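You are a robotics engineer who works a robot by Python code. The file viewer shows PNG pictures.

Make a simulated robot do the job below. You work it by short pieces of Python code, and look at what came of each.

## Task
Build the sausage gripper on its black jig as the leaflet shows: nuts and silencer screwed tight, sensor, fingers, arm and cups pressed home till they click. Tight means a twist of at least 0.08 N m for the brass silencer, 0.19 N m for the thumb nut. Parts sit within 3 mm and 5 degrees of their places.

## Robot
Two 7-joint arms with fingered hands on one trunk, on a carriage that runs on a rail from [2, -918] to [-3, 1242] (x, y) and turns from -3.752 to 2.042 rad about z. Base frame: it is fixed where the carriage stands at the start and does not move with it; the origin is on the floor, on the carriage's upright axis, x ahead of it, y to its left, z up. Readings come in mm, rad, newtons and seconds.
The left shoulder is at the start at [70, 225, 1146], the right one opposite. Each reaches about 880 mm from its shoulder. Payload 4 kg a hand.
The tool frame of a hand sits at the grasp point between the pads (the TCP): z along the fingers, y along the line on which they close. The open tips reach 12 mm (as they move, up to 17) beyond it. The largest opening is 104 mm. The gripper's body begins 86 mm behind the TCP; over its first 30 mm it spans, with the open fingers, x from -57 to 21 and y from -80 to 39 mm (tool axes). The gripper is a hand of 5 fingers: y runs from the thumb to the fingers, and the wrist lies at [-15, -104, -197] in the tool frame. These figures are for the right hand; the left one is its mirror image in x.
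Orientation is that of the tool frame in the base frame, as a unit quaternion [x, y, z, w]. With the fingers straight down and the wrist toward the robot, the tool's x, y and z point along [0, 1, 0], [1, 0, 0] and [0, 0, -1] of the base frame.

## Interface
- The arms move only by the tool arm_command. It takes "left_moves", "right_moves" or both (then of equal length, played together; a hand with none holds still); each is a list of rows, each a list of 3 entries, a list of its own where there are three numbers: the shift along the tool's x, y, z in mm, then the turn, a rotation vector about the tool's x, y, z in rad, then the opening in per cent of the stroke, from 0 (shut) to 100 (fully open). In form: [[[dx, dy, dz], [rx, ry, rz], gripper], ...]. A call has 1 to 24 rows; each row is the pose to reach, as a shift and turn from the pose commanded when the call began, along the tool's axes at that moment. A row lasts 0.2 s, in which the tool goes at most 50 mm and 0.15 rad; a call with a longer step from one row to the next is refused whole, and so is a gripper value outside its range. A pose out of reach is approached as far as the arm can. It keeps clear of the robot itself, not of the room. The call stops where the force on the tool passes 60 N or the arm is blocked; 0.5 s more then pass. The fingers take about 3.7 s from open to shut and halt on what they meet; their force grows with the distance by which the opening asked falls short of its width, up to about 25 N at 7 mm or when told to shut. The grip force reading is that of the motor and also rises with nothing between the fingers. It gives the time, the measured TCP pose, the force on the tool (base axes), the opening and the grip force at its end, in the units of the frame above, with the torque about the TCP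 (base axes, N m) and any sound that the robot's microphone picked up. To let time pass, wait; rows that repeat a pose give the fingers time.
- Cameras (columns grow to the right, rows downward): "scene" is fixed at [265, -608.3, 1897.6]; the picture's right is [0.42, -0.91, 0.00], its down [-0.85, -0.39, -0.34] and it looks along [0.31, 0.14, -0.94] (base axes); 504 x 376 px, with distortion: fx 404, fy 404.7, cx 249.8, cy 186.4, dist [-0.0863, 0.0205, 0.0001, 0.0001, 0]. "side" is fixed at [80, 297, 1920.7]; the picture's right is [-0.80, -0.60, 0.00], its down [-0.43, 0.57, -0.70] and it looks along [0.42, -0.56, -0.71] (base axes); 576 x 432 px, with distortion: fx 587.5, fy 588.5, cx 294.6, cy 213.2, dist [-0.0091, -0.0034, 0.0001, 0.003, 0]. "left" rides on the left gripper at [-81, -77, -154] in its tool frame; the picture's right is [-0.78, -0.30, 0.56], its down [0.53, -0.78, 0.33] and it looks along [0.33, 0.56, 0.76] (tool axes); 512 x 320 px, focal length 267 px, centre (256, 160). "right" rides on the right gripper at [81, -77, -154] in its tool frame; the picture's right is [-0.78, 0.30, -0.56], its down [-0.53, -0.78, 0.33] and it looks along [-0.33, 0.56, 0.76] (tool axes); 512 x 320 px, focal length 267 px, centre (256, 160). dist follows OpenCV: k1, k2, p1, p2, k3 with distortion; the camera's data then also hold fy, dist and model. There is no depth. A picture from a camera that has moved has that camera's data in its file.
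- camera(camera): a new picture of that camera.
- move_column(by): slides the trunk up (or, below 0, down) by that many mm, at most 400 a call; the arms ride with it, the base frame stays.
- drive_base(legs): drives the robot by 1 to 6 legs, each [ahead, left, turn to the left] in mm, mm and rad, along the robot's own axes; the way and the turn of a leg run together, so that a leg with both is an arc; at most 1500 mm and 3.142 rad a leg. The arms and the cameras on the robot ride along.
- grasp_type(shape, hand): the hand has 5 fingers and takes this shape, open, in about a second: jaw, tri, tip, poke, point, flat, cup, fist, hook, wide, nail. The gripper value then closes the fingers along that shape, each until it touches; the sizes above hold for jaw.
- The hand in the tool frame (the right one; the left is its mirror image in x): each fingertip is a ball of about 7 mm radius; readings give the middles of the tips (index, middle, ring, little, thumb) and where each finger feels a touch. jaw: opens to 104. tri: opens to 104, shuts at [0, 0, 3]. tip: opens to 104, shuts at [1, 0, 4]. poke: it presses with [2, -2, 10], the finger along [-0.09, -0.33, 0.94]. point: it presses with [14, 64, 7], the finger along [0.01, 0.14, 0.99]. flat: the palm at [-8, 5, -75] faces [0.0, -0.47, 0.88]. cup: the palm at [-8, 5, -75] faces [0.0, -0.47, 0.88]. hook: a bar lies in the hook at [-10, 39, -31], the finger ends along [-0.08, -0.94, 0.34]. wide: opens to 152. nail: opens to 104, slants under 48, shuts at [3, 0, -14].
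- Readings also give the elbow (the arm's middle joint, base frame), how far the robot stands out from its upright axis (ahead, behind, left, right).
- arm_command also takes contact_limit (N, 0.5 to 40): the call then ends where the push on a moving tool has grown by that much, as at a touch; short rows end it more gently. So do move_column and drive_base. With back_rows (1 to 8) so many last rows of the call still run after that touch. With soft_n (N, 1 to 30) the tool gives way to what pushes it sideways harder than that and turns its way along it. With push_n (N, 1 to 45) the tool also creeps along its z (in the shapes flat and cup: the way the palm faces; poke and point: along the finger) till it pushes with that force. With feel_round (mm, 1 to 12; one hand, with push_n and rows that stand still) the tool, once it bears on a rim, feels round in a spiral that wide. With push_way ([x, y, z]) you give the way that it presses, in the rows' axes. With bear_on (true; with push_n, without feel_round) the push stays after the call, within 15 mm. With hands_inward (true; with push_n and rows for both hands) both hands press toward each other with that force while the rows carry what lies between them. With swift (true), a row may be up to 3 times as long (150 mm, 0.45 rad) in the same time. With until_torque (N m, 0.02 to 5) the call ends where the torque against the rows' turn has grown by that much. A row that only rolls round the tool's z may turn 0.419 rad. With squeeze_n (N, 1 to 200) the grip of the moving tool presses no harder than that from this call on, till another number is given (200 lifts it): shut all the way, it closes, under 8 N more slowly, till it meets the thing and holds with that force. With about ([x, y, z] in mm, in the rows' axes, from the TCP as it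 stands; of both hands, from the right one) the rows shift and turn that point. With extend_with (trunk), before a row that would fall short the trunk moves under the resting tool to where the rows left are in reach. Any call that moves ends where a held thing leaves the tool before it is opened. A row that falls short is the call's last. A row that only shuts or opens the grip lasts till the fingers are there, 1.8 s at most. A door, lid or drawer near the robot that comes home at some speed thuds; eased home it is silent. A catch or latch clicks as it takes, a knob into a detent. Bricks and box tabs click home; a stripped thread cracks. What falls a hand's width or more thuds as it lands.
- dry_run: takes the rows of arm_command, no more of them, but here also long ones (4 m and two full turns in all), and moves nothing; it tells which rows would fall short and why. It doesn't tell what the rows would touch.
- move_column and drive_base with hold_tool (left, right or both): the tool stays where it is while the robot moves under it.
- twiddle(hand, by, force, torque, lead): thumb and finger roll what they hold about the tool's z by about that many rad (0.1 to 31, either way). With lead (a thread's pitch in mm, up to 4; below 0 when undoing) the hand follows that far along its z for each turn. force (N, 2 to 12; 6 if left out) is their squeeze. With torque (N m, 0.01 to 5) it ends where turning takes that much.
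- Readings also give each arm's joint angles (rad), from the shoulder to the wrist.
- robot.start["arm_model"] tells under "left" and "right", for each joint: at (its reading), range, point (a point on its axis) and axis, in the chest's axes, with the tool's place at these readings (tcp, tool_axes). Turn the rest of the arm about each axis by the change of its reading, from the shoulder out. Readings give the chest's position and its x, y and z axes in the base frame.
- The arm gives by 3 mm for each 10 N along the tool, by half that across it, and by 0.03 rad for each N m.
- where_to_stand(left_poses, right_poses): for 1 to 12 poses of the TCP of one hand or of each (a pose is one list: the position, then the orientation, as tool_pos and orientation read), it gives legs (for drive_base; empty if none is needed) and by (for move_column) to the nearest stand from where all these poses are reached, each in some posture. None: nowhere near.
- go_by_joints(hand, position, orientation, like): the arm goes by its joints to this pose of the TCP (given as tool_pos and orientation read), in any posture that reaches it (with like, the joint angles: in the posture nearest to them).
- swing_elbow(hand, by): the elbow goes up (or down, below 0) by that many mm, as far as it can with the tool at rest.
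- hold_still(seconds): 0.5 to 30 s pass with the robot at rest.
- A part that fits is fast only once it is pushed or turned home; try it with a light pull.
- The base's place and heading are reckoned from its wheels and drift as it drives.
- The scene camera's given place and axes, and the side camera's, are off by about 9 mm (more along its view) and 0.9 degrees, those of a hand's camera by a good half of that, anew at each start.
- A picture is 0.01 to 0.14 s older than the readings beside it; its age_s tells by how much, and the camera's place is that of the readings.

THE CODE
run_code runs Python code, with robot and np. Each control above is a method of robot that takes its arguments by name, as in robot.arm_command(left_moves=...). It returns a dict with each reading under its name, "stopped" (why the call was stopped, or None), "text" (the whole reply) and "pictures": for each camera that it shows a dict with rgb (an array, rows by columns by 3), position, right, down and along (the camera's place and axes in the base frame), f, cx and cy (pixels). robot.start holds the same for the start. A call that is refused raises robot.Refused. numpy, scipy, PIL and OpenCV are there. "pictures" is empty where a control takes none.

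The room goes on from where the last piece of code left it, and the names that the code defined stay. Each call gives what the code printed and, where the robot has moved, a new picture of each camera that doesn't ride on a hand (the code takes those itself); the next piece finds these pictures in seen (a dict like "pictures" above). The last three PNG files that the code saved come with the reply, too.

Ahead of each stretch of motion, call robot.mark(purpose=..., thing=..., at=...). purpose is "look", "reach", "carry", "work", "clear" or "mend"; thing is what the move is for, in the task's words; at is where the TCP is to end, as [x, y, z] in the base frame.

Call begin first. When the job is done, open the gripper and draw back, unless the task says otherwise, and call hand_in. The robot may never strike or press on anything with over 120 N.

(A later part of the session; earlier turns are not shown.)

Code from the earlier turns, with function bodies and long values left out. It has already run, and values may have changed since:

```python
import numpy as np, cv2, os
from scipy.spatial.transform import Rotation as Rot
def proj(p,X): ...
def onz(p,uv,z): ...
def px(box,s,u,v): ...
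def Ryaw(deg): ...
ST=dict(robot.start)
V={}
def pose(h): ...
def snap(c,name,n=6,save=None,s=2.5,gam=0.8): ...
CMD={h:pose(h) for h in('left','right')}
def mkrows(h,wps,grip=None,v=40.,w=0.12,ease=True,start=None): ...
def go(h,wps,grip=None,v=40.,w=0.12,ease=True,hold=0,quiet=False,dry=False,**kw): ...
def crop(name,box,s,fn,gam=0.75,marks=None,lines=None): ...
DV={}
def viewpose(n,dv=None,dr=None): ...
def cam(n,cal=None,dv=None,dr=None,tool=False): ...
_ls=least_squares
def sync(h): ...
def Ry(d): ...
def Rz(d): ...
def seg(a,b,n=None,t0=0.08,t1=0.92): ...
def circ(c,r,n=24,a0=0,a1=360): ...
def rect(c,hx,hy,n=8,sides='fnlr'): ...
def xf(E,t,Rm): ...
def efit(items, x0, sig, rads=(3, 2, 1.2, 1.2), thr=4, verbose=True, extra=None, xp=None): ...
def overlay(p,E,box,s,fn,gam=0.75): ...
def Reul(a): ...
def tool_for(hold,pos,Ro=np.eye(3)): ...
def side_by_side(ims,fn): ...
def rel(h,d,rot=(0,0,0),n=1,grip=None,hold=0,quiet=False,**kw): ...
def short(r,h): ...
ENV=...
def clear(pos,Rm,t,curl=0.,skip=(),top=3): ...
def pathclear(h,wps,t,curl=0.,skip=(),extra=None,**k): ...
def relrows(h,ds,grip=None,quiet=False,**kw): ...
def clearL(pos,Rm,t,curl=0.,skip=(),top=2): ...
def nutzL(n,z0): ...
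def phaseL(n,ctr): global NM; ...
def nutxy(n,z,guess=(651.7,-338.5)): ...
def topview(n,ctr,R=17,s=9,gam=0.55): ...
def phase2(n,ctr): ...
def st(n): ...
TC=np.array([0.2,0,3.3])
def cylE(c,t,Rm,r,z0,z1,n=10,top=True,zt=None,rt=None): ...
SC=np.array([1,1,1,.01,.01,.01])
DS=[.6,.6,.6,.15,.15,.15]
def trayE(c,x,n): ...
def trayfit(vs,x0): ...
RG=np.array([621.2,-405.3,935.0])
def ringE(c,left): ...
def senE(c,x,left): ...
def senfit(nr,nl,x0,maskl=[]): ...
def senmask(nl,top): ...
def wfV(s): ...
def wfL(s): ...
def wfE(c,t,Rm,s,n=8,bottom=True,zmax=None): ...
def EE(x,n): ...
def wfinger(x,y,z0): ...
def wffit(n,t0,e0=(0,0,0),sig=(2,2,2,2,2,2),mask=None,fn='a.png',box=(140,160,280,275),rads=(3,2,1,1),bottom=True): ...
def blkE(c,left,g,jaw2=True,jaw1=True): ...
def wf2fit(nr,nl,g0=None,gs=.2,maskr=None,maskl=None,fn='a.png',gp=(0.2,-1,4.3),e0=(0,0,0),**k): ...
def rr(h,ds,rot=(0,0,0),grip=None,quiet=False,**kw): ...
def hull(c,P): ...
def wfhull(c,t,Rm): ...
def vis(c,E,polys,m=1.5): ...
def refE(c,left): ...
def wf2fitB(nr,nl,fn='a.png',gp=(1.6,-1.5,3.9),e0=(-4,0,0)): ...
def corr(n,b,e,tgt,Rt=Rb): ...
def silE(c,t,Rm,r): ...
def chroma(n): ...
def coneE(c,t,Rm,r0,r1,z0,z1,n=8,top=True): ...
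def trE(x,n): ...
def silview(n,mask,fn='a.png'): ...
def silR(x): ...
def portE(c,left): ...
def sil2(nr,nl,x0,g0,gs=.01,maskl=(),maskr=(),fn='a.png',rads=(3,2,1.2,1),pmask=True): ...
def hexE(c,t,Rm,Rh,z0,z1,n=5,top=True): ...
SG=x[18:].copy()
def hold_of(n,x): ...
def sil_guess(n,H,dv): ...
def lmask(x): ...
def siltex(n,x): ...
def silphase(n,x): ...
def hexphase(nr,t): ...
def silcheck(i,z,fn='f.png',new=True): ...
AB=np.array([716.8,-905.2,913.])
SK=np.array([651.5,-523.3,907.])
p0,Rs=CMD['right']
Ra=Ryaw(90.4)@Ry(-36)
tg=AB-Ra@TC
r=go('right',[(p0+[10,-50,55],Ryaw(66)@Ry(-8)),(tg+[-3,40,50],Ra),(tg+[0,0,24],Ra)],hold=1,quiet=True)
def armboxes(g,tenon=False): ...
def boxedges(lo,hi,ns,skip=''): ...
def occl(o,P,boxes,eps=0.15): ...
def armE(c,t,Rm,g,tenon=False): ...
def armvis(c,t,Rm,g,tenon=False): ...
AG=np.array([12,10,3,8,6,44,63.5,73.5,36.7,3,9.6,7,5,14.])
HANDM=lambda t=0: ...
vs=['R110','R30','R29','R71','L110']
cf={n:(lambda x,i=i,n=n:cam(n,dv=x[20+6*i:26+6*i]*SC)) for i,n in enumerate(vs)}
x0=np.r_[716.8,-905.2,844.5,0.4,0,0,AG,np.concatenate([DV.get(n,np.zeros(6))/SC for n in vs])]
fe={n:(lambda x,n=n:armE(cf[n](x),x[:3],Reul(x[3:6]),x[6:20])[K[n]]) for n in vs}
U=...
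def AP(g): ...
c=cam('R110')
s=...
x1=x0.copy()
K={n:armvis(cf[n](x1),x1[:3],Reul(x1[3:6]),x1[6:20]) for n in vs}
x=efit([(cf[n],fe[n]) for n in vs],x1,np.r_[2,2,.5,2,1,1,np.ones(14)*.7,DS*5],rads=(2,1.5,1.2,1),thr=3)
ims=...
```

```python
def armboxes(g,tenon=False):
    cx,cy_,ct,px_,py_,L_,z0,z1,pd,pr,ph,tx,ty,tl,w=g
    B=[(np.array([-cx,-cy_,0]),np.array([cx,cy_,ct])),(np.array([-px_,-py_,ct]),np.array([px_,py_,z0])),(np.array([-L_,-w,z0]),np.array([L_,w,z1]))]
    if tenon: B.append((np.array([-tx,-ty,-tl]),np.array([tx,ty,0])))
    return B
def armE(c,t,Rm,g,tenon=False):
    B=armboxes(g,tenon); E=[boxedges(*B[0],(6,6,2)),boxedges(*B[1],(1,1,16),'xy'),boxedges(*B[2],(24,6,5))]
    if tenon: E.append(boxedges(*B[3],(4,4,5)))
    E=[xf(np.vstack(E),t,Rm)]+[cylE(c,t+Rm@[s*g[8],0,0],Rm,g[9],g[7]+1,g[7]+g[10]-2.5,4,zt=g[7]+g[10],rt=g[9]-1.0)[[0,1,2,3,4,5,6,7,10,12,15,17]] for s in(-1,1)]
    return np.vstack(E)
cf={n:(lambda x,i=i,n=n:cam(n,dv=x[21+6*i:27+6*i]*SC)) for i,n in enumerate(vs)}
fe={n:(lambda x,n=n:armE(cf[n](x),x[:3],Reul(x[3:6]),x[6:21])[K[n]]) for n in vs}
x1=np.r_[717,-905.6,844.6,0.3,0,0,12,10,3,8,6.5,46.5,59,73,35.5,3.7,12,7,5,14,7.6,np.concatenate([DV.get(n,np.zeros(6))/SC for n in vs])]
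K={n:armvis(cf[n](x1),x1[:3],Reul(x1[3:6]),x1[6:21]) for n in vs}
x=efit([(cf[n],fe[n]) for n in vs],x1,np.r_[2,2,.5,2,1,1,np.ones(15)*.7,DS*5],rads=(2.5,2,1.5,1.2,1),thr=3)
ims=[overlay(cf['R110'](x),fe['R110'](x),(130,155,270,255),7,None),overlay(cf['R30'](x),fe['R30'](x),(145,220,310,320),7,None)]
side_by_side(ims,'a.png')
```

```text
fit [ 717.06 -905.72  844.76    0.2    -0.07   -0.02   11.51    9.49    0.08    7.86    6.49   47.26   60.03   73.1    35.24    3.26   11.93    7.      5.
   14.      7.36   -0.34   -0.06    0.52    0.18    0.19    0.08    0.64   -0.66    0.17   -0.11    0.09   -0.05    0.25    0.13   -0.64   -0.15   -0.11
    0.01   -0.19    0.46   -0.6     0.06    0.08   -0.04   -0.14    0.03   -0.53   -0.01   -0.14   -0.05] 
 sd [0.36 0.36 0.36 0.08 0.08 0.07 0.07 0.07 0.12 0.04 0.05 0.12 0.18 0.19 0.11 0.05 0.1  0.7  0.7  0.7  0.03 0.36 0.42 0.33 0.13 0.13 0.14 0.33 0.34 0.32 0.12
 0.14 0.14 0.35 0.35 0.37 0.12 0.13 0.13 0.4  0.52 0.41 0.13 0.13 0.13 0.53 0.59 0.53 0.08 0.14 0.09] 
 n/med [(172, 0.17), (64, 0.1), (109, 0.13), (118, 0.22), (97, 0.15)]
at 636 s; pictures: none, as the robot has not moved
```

View /workdir/runs/start0/a.png

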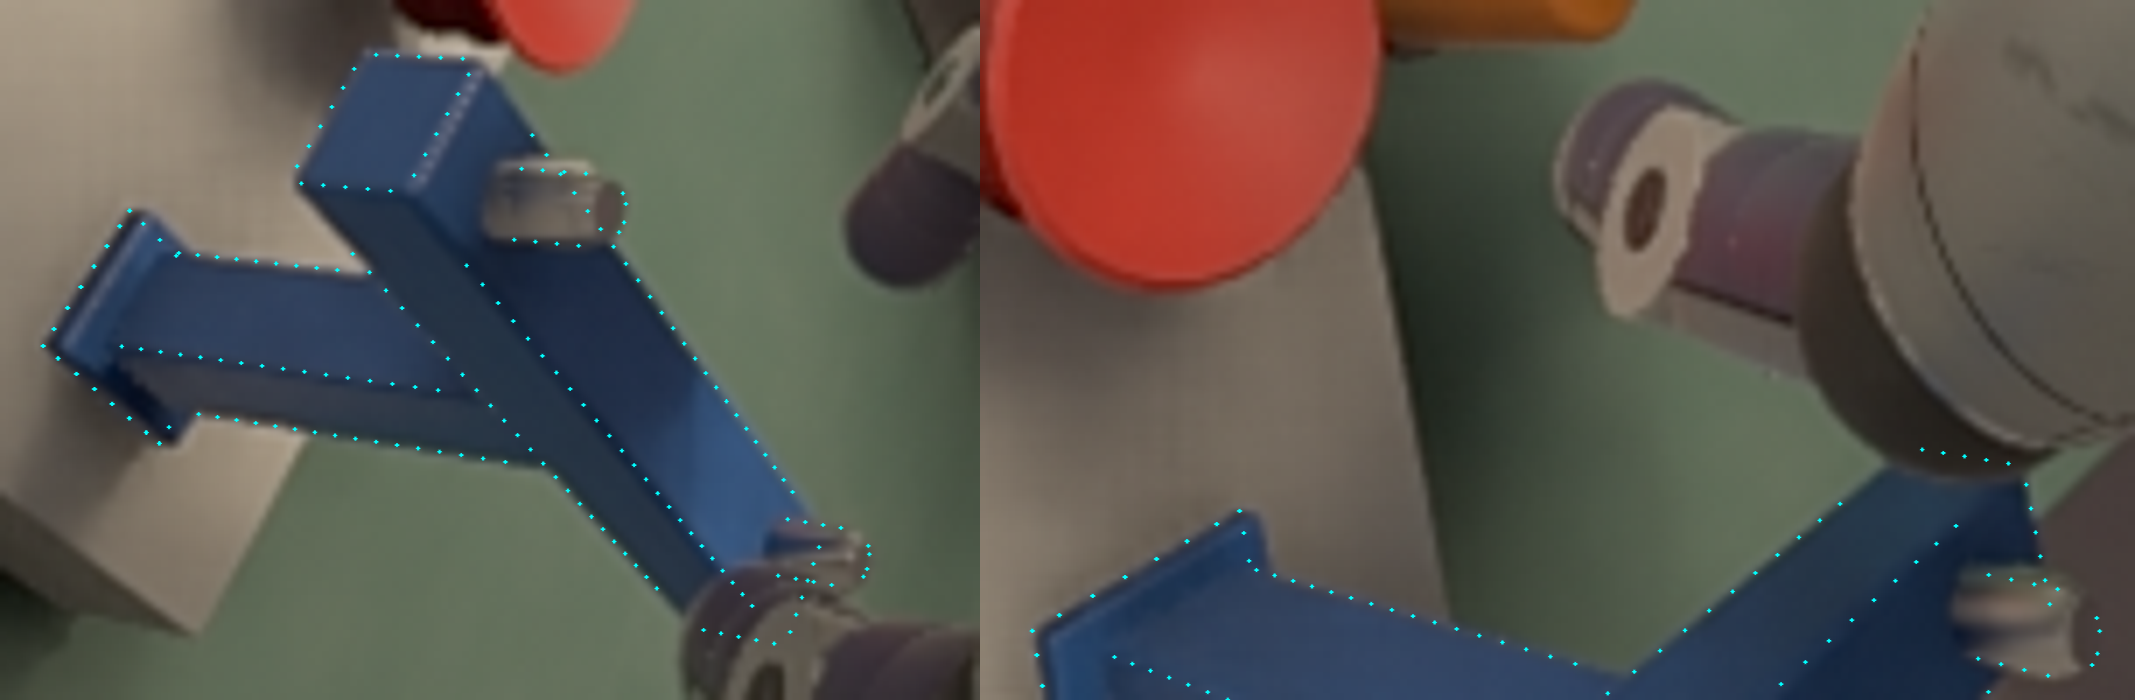

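```python
DV['R110']=x[21:27]*SC; AG=x[6:21].copy(); AG[2]=3; AG[9]=3.5; XA=x[:6].copy()
def armfit(n,x0,sig=(2,2,2,1,1,1),tenon=False,fn='b.png',rads=(3,2,1.2,1),box=(130,150,290,270),mask=None):
    V[n]['eg']=.7; V[n]['mask']=mask or HANDM(); c=cam(n); k=armvis(c,x0[:3],Reul(x0[3:]),AG,tenon)
    f=lambda x:armE(c,x[:3]+Reul(x0[3:])@[0,0,66]-Reul(x[3:])@[0,0,66],Reul(x[3:]),AG,tenon)[k]
    x=efit([(c,f)],x0,sig,rads=rads,thr=3,verbose=False); overlay(c,f(x),box,8,fn); x[:3]+=Reul(x0[3:])@[0,0,66]-Reul(x[3:])@[0,0,66]
    a,B=viewpose(n); print('arm',x,'grip pt in tool',B.T@(x[:3]+Reul(x[3:])@[0,0,66]-a)); return x
CMD['right']=viewpose('R110'); GPa=np.array([0.7,-0.5,3.6]); Ra=Ryaw(90.2)@Ry(-36)
tg=XA[:3]+[0,0,66]-Ra@GPa
r=go('right',[(tg+[0,0,15],Ra),(tg,Ra)],v=8,hold=1,quiet=True,contact_limit=4,grip=27)
snap('right','R111'); x=armfit('R111',XA,(2,2,2,.2,.2,.2)); a,B=viewpose('R111'); d=x[:3]+[0,0,66]-a-B@GPa; print(d)
```

```text
stopped: None | err [ 0.8  -0.08 -2.98] [-0.29 -0.   -0.05]
arm [ 717.9  -906.41  843.93   -0.02    0.03   -0.32] grip pt in tool [-0.33 -0.58  1.79]
[-0.26 -0.44  2.07]
at 637 s; pictures: scene, side, b.png
```

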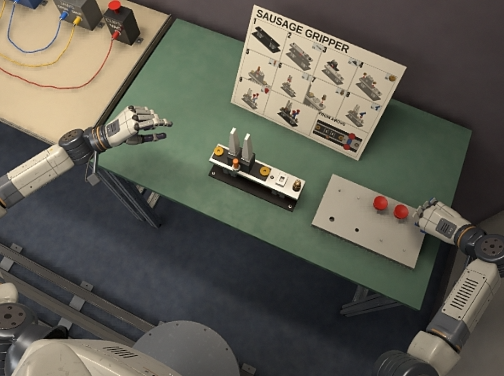

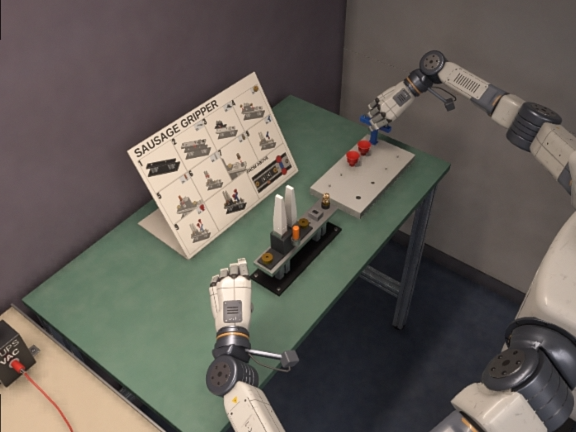

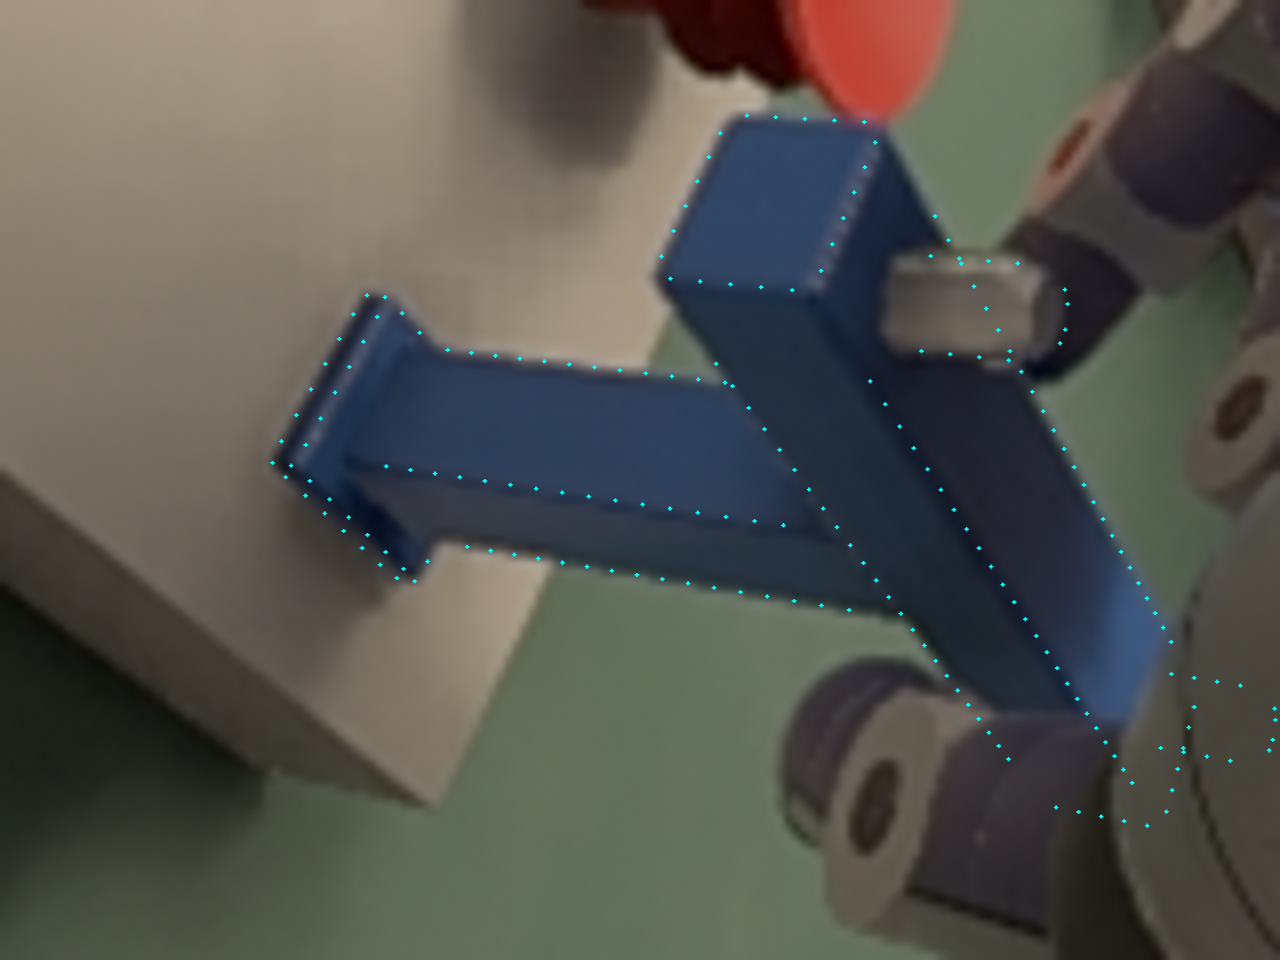

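```python
r=relrows('right',[[-0.2,-0.3,1.8]]*5,grip=0,squeeze_n=14)
HM2=[[(230,234),(233,224),(243,219),(254,222),(268,226),(272,215),(290,195),(320,180),(312,140),(322,112),(360,105),(512,210),(512,320),(365,320),(355,268),(300,292),(280,296),(262,282),(230,258)]]
snap('right','R112'); x=armfit('R112',x,mask=HM2)
if ST['right_grip_force']>10:
    a,B=viewpose('R112'); HA=(B.T@(x[:3]-a),B.T@Reul(x[3:])); pe,Re=tool_for(HA,SK,Rz(-0.1))
    robot.mark(purpose='carry',thing='blue arm',at=pe.tolist())
    r=relrows('right',[[0,0,z] for z in(2,5,9,14,19,24,29)],contact_limit=6)
    snap('right','R113'); a,B=viewpose('R113'); x=armfit('R113',np.r_[a+B@HA[0],x[3:]],mask=HM2,fn='c.png',box=(120,150,290,270))
```

```text
time: 638.7 | tool_pos: [717.2, -905.6, 912.8] | force: [-0.2, 0.8, -0.5] | mean force: [-0.23, -0.14, 0.02] | moment: [-0.02, -0.01, 0.01] | opening: 14.0 | grip_force: 14.2 | shape: tip | fingertips: [[1.0, 14.2, 4.4], [-8.5, -4.4, -52.1], [-25.4, -7.0, -60.0], [-35.9, -7.4, -67.5], [-0.4, -12.3, 2.1]] | touch: [[-0.2, 10.4, 2.5], -, -, -, [0.0, -5.9, 3.3]]
arm [ 718.91 -906.28  844.02   -1.04   -0.39   -2.44] grip pt in tool [0.69 1.75 3.21]
time: 640.5 | tool_pos: [717.7, -905.0, 943.3] | force: [-0.3, 1.1, -0.8] | moment: [-0.01, -0.01, 0.0] | opening: 13.9 | grip_force: 13.7 | shape: tip | fingertips: [[1.0, 14.2, 4.4], [-7.7, -1.9, -57.9], [-26.3, -5.0, -65.1], [-36.7, -7.1, -70.3], [-0.4, -12.3, 2.1]] | touch: [[0.7, 9.8, 2.9], -, -, -, [-0.5, -6.0, 3.0]]
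arm [ 717.18 -908.32  877.42   -1.02    0.05   -3.45] grip pt in tool [ 1.28  1.1  -0.17]
at 641 s; pictures: scene, side, b.png, c.png
```

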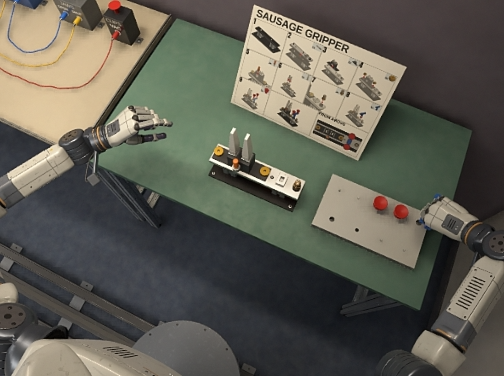

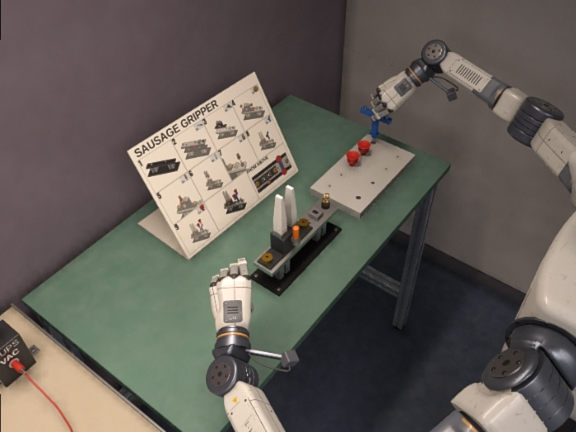

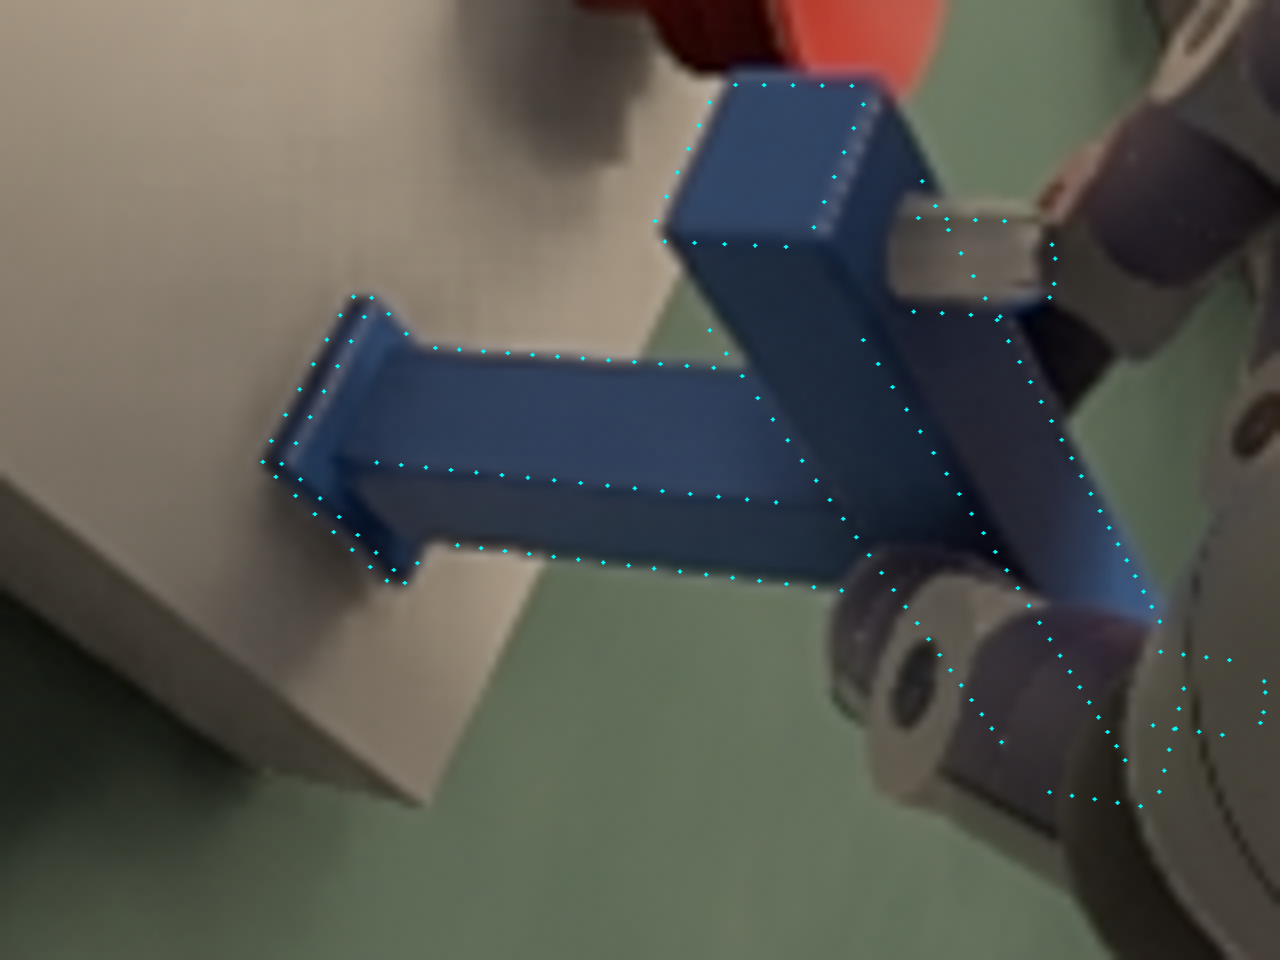

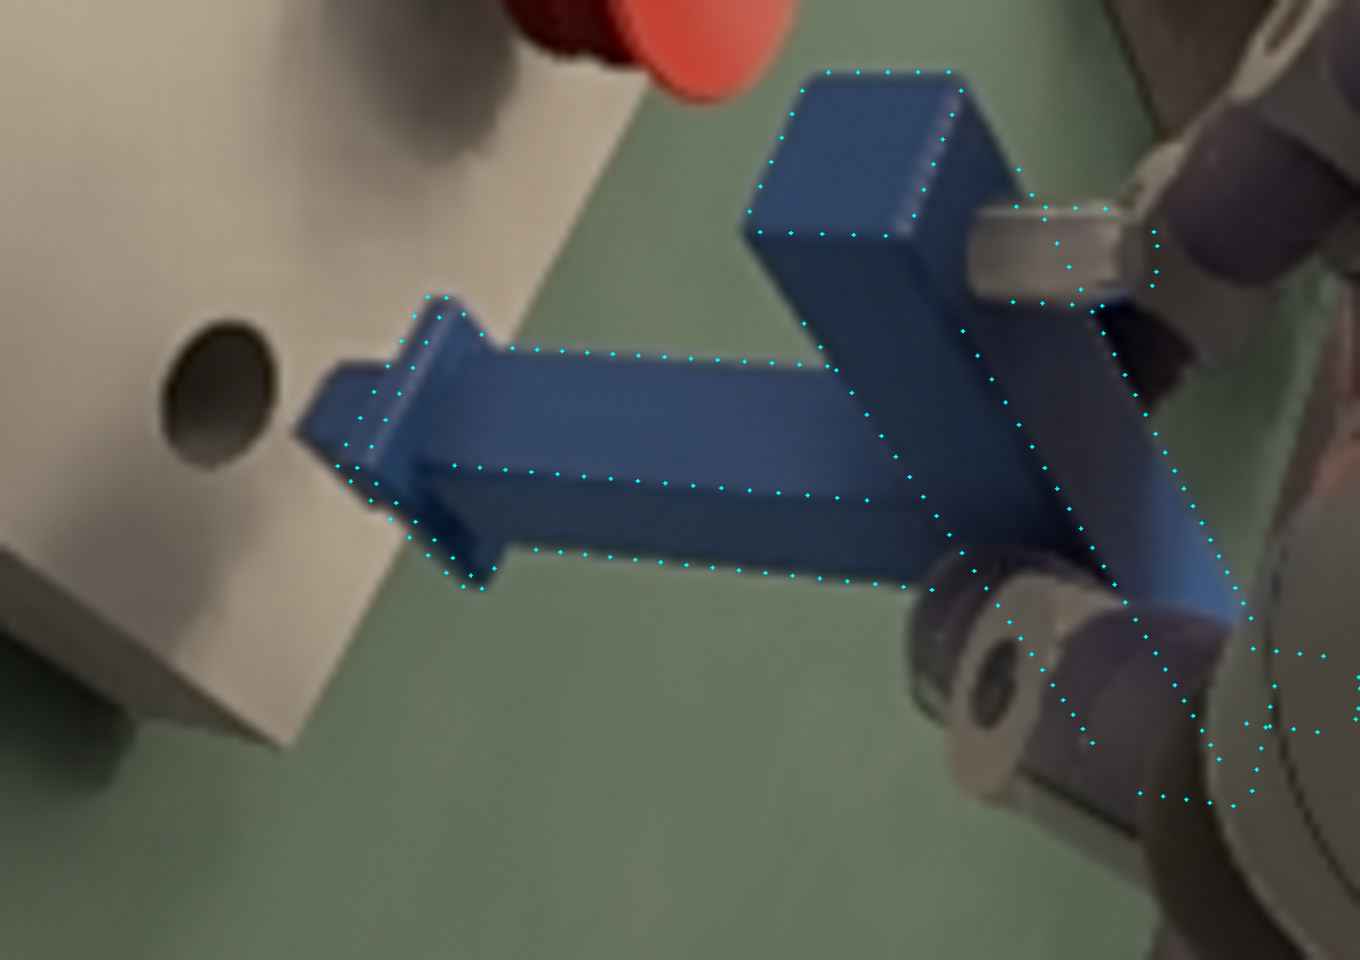

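```python
a,B=viewpose('R113'); Ro=Reul(x[3:]); HA=(np.array([0.8,1.8,2.5])-B.T@Ro@[0,0,66],B.T@Ro); pe,Re=tool_for(HA,SK,Rz(-0.1))
sync('right'); p0,Rs=CMD['right']; del ENV['arm']
wps=[(p0+[0,6,38],Rs),(pe+[40,-130,62],Re),(pe+[6,-14,50],Re),(pe+[0,0,22],Re)]
print(pathclear('right',wps,14,1.))
def heldclear(h,wps,H,P0):
    rows,_,_=mkrows(h,wps,v=8,w=0.05); p0,Rs=CMD[h]; m=[]
    for d,rv,_ in rows:
        p=p0+Rs@np.array(d); Rm=Rs@Rot.from_rotvec(rv).as_matrix(); P=(P0@H[1].T+H[0])@Rm.T+p
        m.append(min((round(float(f(P).min()),1),k) for k,f in ENV.items()))
    return m
PA=np.vstack([boxedges(*b,(4,3,3))[:,:3] for b in armboxes(AG,True)]); m=heldclear('right',wps,HA,PA); print(sorted(m)[:6])
if min(m)[0]>5:
    r=go('right',wps,v=28,hold=2,quiet=True); short(r,'right')
    snap('right','R114',save='a.png'); snap('left','L114'); DV['L114']=DV['L61']
    side_by_side([crop('R114',(115,160,215,250),10,None,.6),crop('L114',(410,110,500,200),10,None,.6)],'j.png')
```

```text
((57.0, 'wf1', 'index'), [651.0, -525.0, 997.0])
[(8.0, 'sock'), (13.3, 'sock'), (16.1, 'sil'), (16.4, 'sil'), (17.0, 'sil'), (17.5, 'sil')]
stopped: None | err [-2.91  1.95  0.31] [-0.15 -0.16  0.17]
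time: 644.3 | tool_pos: [647.8, -523.3, 997.7] | force: [0.5, -0.2, -0.9] | mean force: [0.32, 0.27, -0.51] | moment: [-0.01, 0.0, -0.02] | opening: 12.8 | grip_force: 13.8 | shape: tip | fingertips: [[1.0, 14.2, 4.4], [-7.7, -1.9, -57.9], [-25.5, -4.4, -65.9], [-36.7, -7.1, -70.3], [-0.7, -12.2, 3.2]] | touch: [[0.1, 9.7, 2.6], -, -, -, [0.7, -6.4, 2.7]]
at 644 s; pictures: scene, side, a.png, j.png
```

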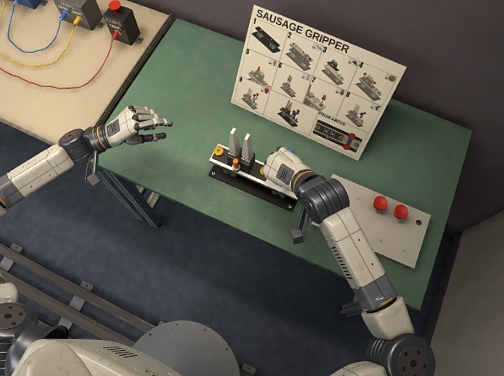

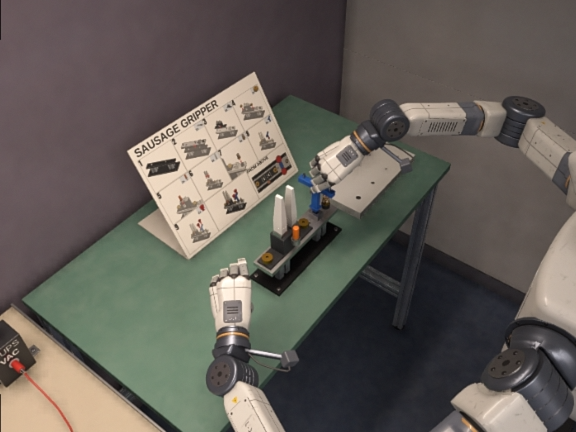

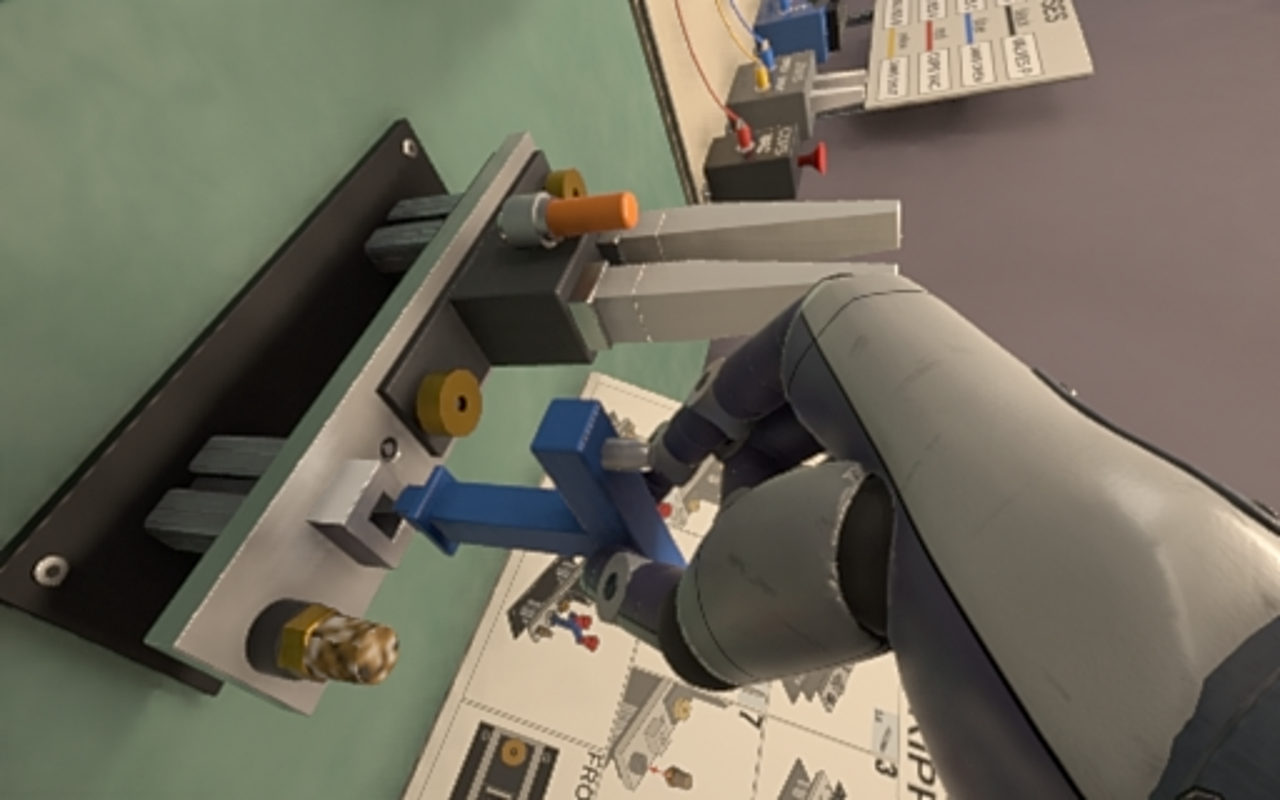

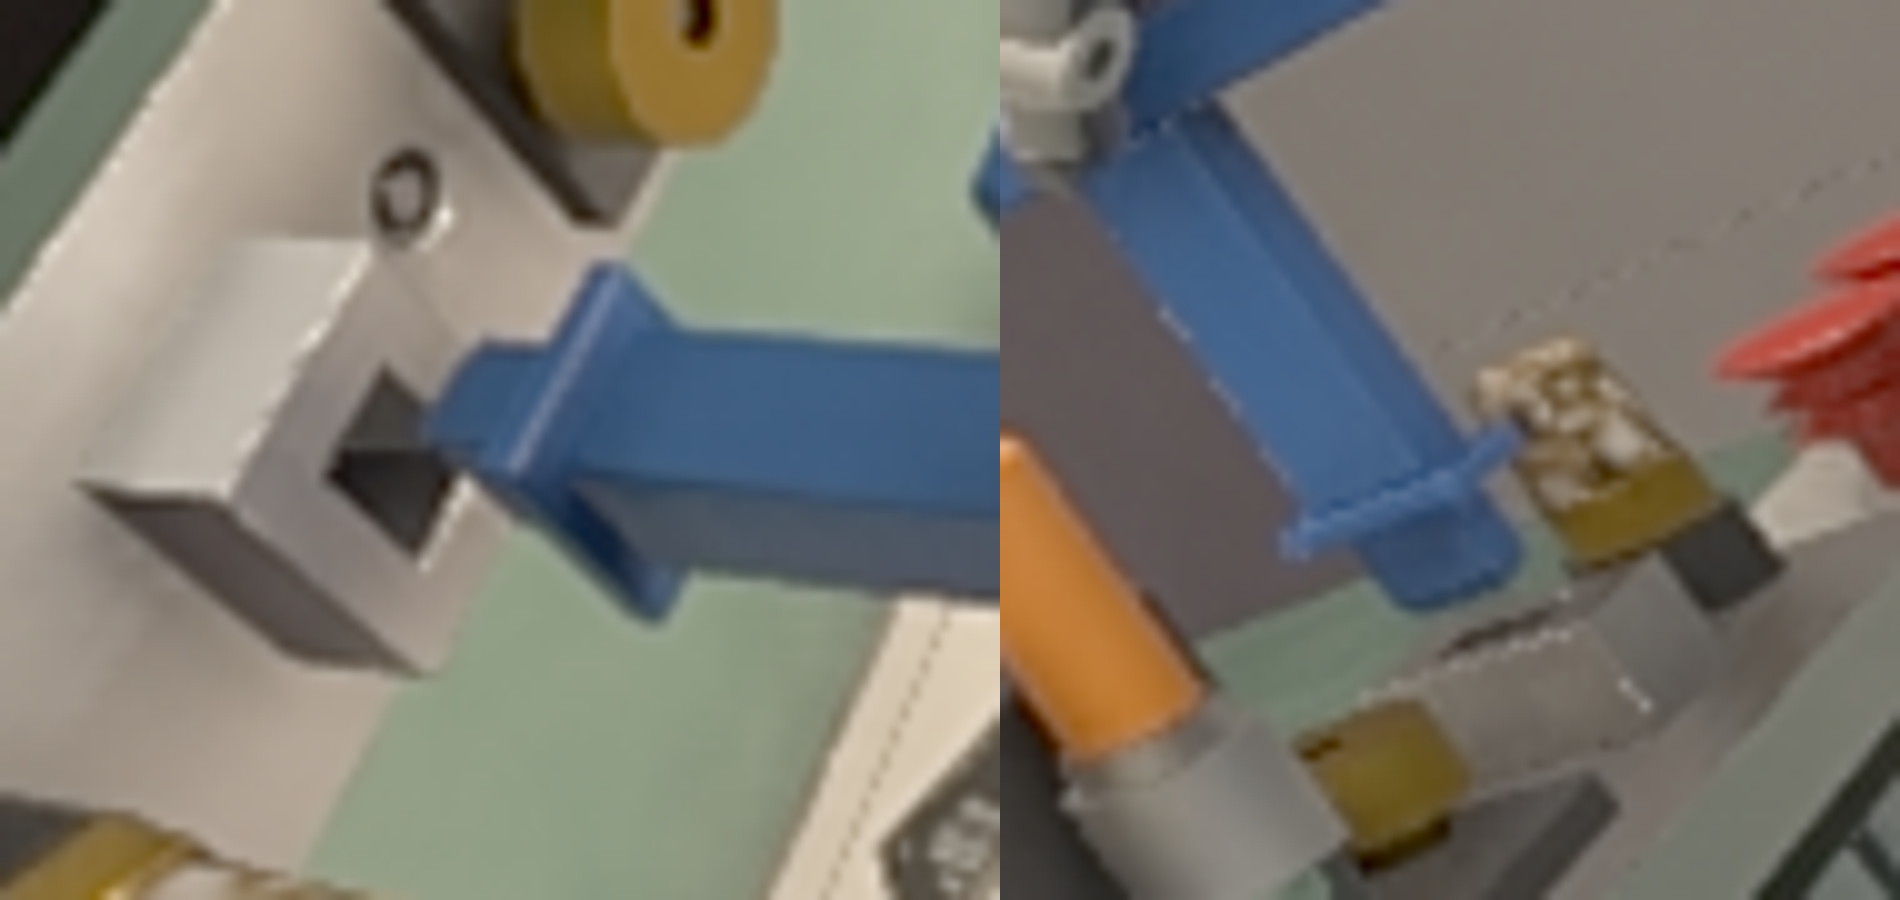

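```python
c=cam('R114')
for q in[(378,242),(228,497),(430,678),(385,365),(327,475),(417,560)]: print(onz(c,px((115,160),10,*q),907.))
print(onz(c,px((115,160),10,75,484),891.3))
def sockE(c,left,s):
    hx,hy,zt,ix,iy=s; o=np.r_[SK[:2],zt]; S_=np.array([651.6,-566.3,894.9])
    if left: return np.vstack([rect(o,hx,hy,8,'fr'),seg(o+[-hx,-hy,-15],o+[-hx,-hy,0],6),cylE(c,np.r_[S_[:2],903],np.eye(3),11,-11,0,6,top=False)[6:],cylE(c,RG,np.eye(3),7,3,33,10,top=False)])
    return np.vstack([rect(o,hx,hy,10,'r'),rect(o,ix,iy,6,'nr'),rect(np.r_[SK[:2],891.3],hx,hy,10,'r'),seg(o+[-hx,-hy,-15],o+[-hx,-hy,0],6),seg(o+[hx,-hy,-15],o+[hx,-hy,0],6),seg(o+[-hx,hy,-15],o+[-hx,hy,0],6),seg(o+[-ix,iy,0],o+[-1,iy,0],4),circ(np.r_[S_[:2],891.3],11,12,110,270),coneE(c,S_,np.eye(3),SG[4],SG[5],SG[3],SG[6])])
def arm2(nr,nl,x0,s0,ss=.02,gs=.02,fn='a.png',rads=(3,2,1.5,1,1)):
    V[nr]['mask']=HM2; V[nr]['eg']=V[nl]['eg']=.7; cL=cam(nl,dv=DV['L61']); u=proj(cL,x0[:3]+[0,0,66])[0]
    V[nl]['mask']=[(u+np.array([(-25,-40),(20,-40),(8,-5),(6,8),(0,15),(-10,14),(-25,5)])).tolist(),[(300,60),(355,90),(412,150),(400,170),(300,170)]]
    cr=lambda x:cam(nr,dv=x[6:12]*SC); cl=lambda x:cam(nl,dv=x[12:18]*SC)
    c1=lambda d:cam(nr,dv=d*SC); d=efit([(c1,lambda d:sockE(c1(d),0,s0))],np.zeros(6),DS,rads=(3,2,1),thr=3,verbose=False)
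    xi=np.r_[x0[:3]+d[:3],x0[3:6],d,DV['L61']/SC,s0,AG]; xp=xi.copy(); xp[6:12]=0
    kr=armvis(cr(xi),xi[:3],Reul(xi[3:6]),AG,True); kl=armvis(cl(xi),xi[:3],Reul(xi[3:6]),AG,True)
    zl=(armE(cr(xi),xi[:3],Reul(xi[3:6]),AG,True)[:,:3]-xi[:3])@Reul(xi[3:6]); ok=(zl[:,2]>max(-9,s0[2]-xi[2]+1))&~((zl[:,2]>.5)&(zl[:,2]<3.5)); kr&=ok; kl&=ok
    sv=lambda c,l:~occl(Reul(xi[3:6]).T@(c['position']-xi[:3]),(sockE(c,l,s0)[:,:3]-xi[:3])@Reul(xi[3:6]),armboxes(AG,True),-1)
    sr,sl=sv(cr(xi),0),sv(cl(xi),1)
    fr=lambda x:np.vstack([sockE(cr(x),0,x[18:23])[sr],armE(cr(x),x[:3],Reul(x[3:6]),x[23:],True)[kr]])
    fl=lambda x:np.vstack([sockE(cl(x),1,x[18:23])[sl],armE(cl(x),x[:3],Reul(x[3:6]),x[23:],True)[kl]])
    x=efit([(cr,fr),(cl,fl)],xi,np.r_[2,2,2,2,2,2,DS,np.array(DS)*.6,np.ones(5)*ss,np.ones(15)*gs],xp=xp,rads=rads,thr=3,verbose=False)
    DV[nr]=x[6:12]*SC; DV[nl]=x[12:18]*SC; a,B=viewpose(nr)
    print('collar-SK',x[:3]-SK,'ypr',x[3:6],'tenon end',x[:3]+Reul(x[3:6])@[0,0,-13]-SK,'gp',B.T@(x[:3]+Reul(x[3:6])@[0,0,66]-a),'\n dv',x[6:18])
    if gs>.1: print(x[18:23],x[23:])
    side_by_side([overlay(cr(x),fr(x),(95,150,275,280),7,None),overlay(cl(x),fl(x),(380,75,500,205),7,None)],fn); return x
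a,B=viewpose('R114'); g=np.r_[a+B@HA[0],Rot.from_matrix(B@HA[1]).as_euler('ZYX',degrees=True)]; print(g)
x=arm2('R114','L114',g,[14.7,12.7,906.5,7.7,5.7],ss=.5,gs=.4,fn='k.png')
```

```text
[ 637.39 -509.93  907.  ]
[ 637.56 -534.    907.  ]
[ 666.26 -534.52  907.  ]
[ 644.67 -517.22  907.  ]
[ 645.14 -527.45  907.  ]
[ 658.41 -527.68  907.  ]
[ 637.24 -534.36  891.3 ]
[ 649.12 -521.52  928.92    0.02   -0.22   -0.16]
collar-SK [-1.65  2.77 21.74] ypr [ 0.43 -0.46  0.63] tenon end [-1.54  2.91  8.74] gp [0.39 2.18 2.64] 
 dv [ 0.06 -0.3  -0.33 -0.13 -0.13  0.02 -0.09 -0.69 -0.09 -0.02 -0.02  0.17]
[ 15.29  11.79 906.63   6.77   4.96] [12.09  9.43  3.    8.09  6.37 47.92 60.02 73.03 35.51  3.19 11.78  6.83  4.85 14.    7.23]
at 644 s; pictures: none, as the robot has not moved
```

View /workdir/runs/start0/k.png

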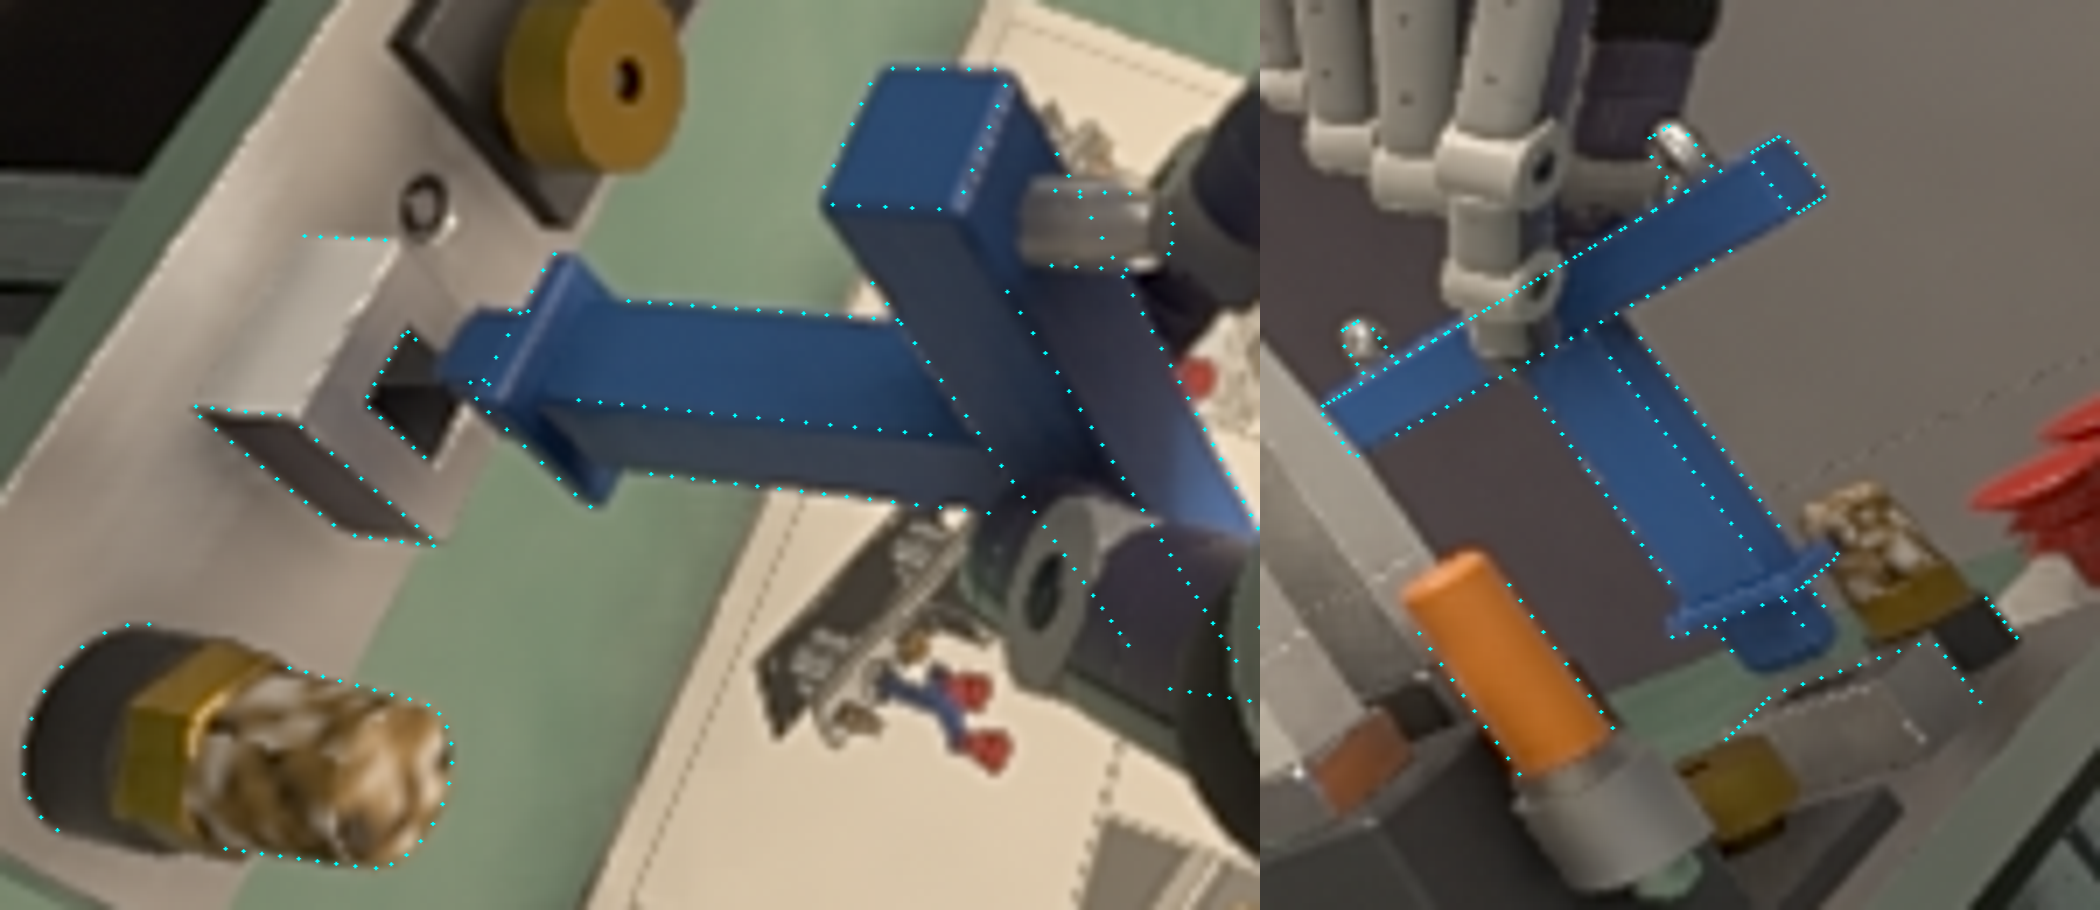

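```python
AG=x[23:].copy(); SK=np.array([651.5,-522.8,906.7]); SS=[14.7,12.3,906.7,7.0,5.2]
a,B=viewpose('R114'); HA=(B.T@(x[:3]-a),B.T@Reul(x[3:6]))
d,rot=corr('R114',x[:3],x[3:6],SK+[-0.3,0.4,15.5],Rz(-0.1)); print(d,rot)
r=rel('right',d,rot=rot,n=3,hold=1)
def armnow(i,**k):
    nr,nl='R%d'%i,'L%d'%i; snap('right',nr); snap('left',nl); a,B=viewpose(nr)
    return arm2(nr,nl,np.r_[a+B@HA[0],Rot.from_matrix(B@HA[1]).as_euler('ZYX',degrees=True)],SS,**k)
x=armnow(115,fn='l.png')
```

```text
[ 1.87 -1.1  -6.5 ] [-0.63  0.46 -0.53]
time: 645.1 | tool_pos: [652.4, -524.5, 988.3] | force: [-0.2, 1.4, -1.6] | moment: [0.03, 0.02, 0.01] | opening: 12.8 | grip_force: 14.4 | shape: tip | fingertips: [[1.0, 14.2, 4.4], [-7.7, -1.9, -57.9], [-25.5, -4.4, -65.9], [-36.7, -7.1, -70.3], [-0.7, -12.2, 3.2]] | touch: [[0.5, 10.5, 2.6], -, -, -, [0.6, -6.2, 3.3]]
collar-SK [ 1.05  0.2  14.06] ypr [0.19 0.7  0.04] tenon end [0.89 0.21 1.06] gp [0.39 2.39 2.65] 
 dv [-0.25  0.12  0.74  0.   -0.16  0.2  -0.33 -0.53 -0.29  0.05 -0.01  0.21]
at 645 s; pictures: scene, side
```

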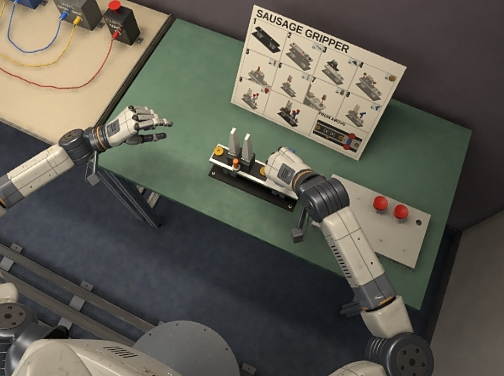

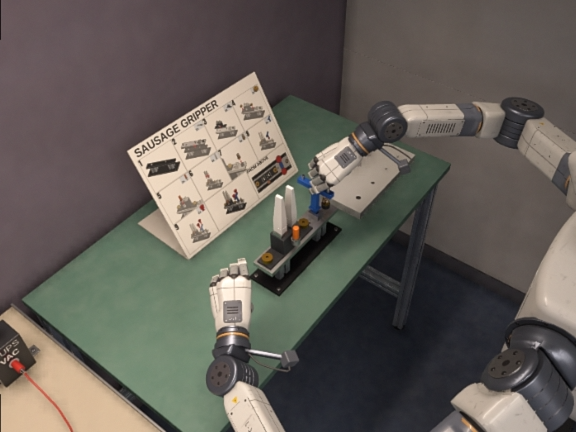

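```python
robot.mark(purpose='work',thing='blue arm',at=(pose('right')[0]+[-1,0,-14]).tolist())
r=rr('right',[[-0.9,-0.1,-z] for z in np.arange(1.2,10,1.4)],contact_limit=3)
x=armnow(116,fn='m.png')
```

```text
time: 646.9 | tool_pos: [650.6, -526.6, 980.0] | force: [0.4, -0.4, -0.5] | moment: [-0.03, 0.01, -0.01] | opening: 12.8 | grip_force: 14.0 | shape: tip | fingertips: [[1.0, 14.2, 4.4], [-7.7, -1.9, -57.9], [-25.5, -4.4, -65.9], [-36.7, -7.1, -70.3], [-0.7, -12.2, 3.2]] | touch: [[0.1, 9.6, 2.1], -, -, -, [0.4, -5.7, 3.3]]
collar-SK [ 0.07 -0.6   5.03] ypr [0.17 0.12 0.3 ] tenon end [ 0.04 -0.53 -7.97] gp [0.34 2.35 2.86] 
 dv [-0.47 -0.41  0.5  -0.1  -0.    0.21 -0.2  -0.82 -0.31  0.06 -0.07  0.21]
at 647 s; pictures: scene, side
```

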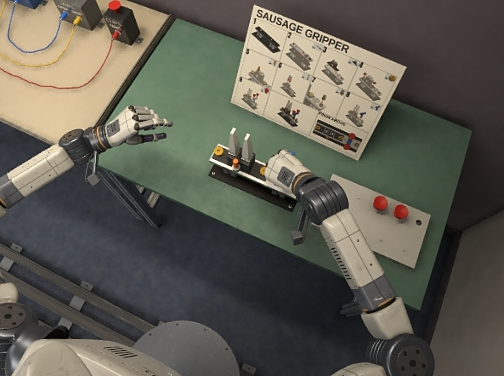

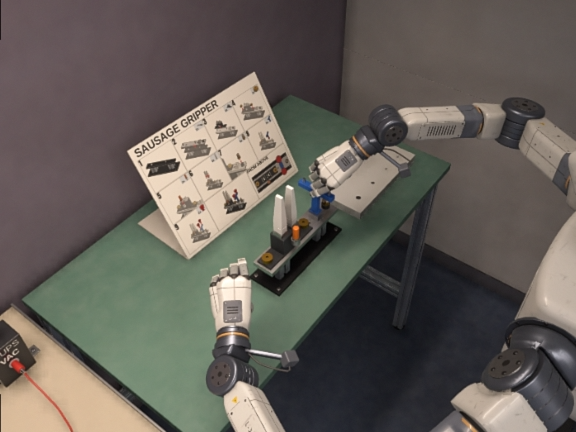

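```python
r=rr('right',[[0,0.2,-z] for z in np.arange(1.3,8,1.3)],contact_limit=8)
x=armnow(117,fn='n.png')
side_by_side([crop('R117',(115,160,215,250),8,None,.6),crop('L117',(410,110,500,200),8,None,.6)],'b.png')
```

```text
time: 648.3 | tool_pos: [649.4, -525.9, 975.5] | force: [0.2, -0.5, 4.5] | moment: [0.02, 0.0, -0.02] | opening: 12.9 | grip_force: 13.8 | shape: tip | fingertips: [[1.0, 14.2, 4.4], [-7.7, -1.9, -57.9], [-25.5, -4.4, -65.9], [-36.7, -7.1, -70.3], [-0.2, -10.8, 2.4]] | touch: [[-0.4, 10.0, 2.8], -, -, -, [0.3, -6.1, 1.9]] | heard: snap
collar-SK [-0.47 -0.96  1.7 ] ypr [ 0.83  0.09 -0.84] tenon end [ -0.49  -1.15 -11.3 ] gp [-0.45  2.47  1.97] 
 dv [-0.57  0.64  0.05  0.02 -0.05  0.2  -0.26 -0.73 -0.27  0.05 -0.05  0.24]
at 648 s; pictures: scene, side, b.png
```

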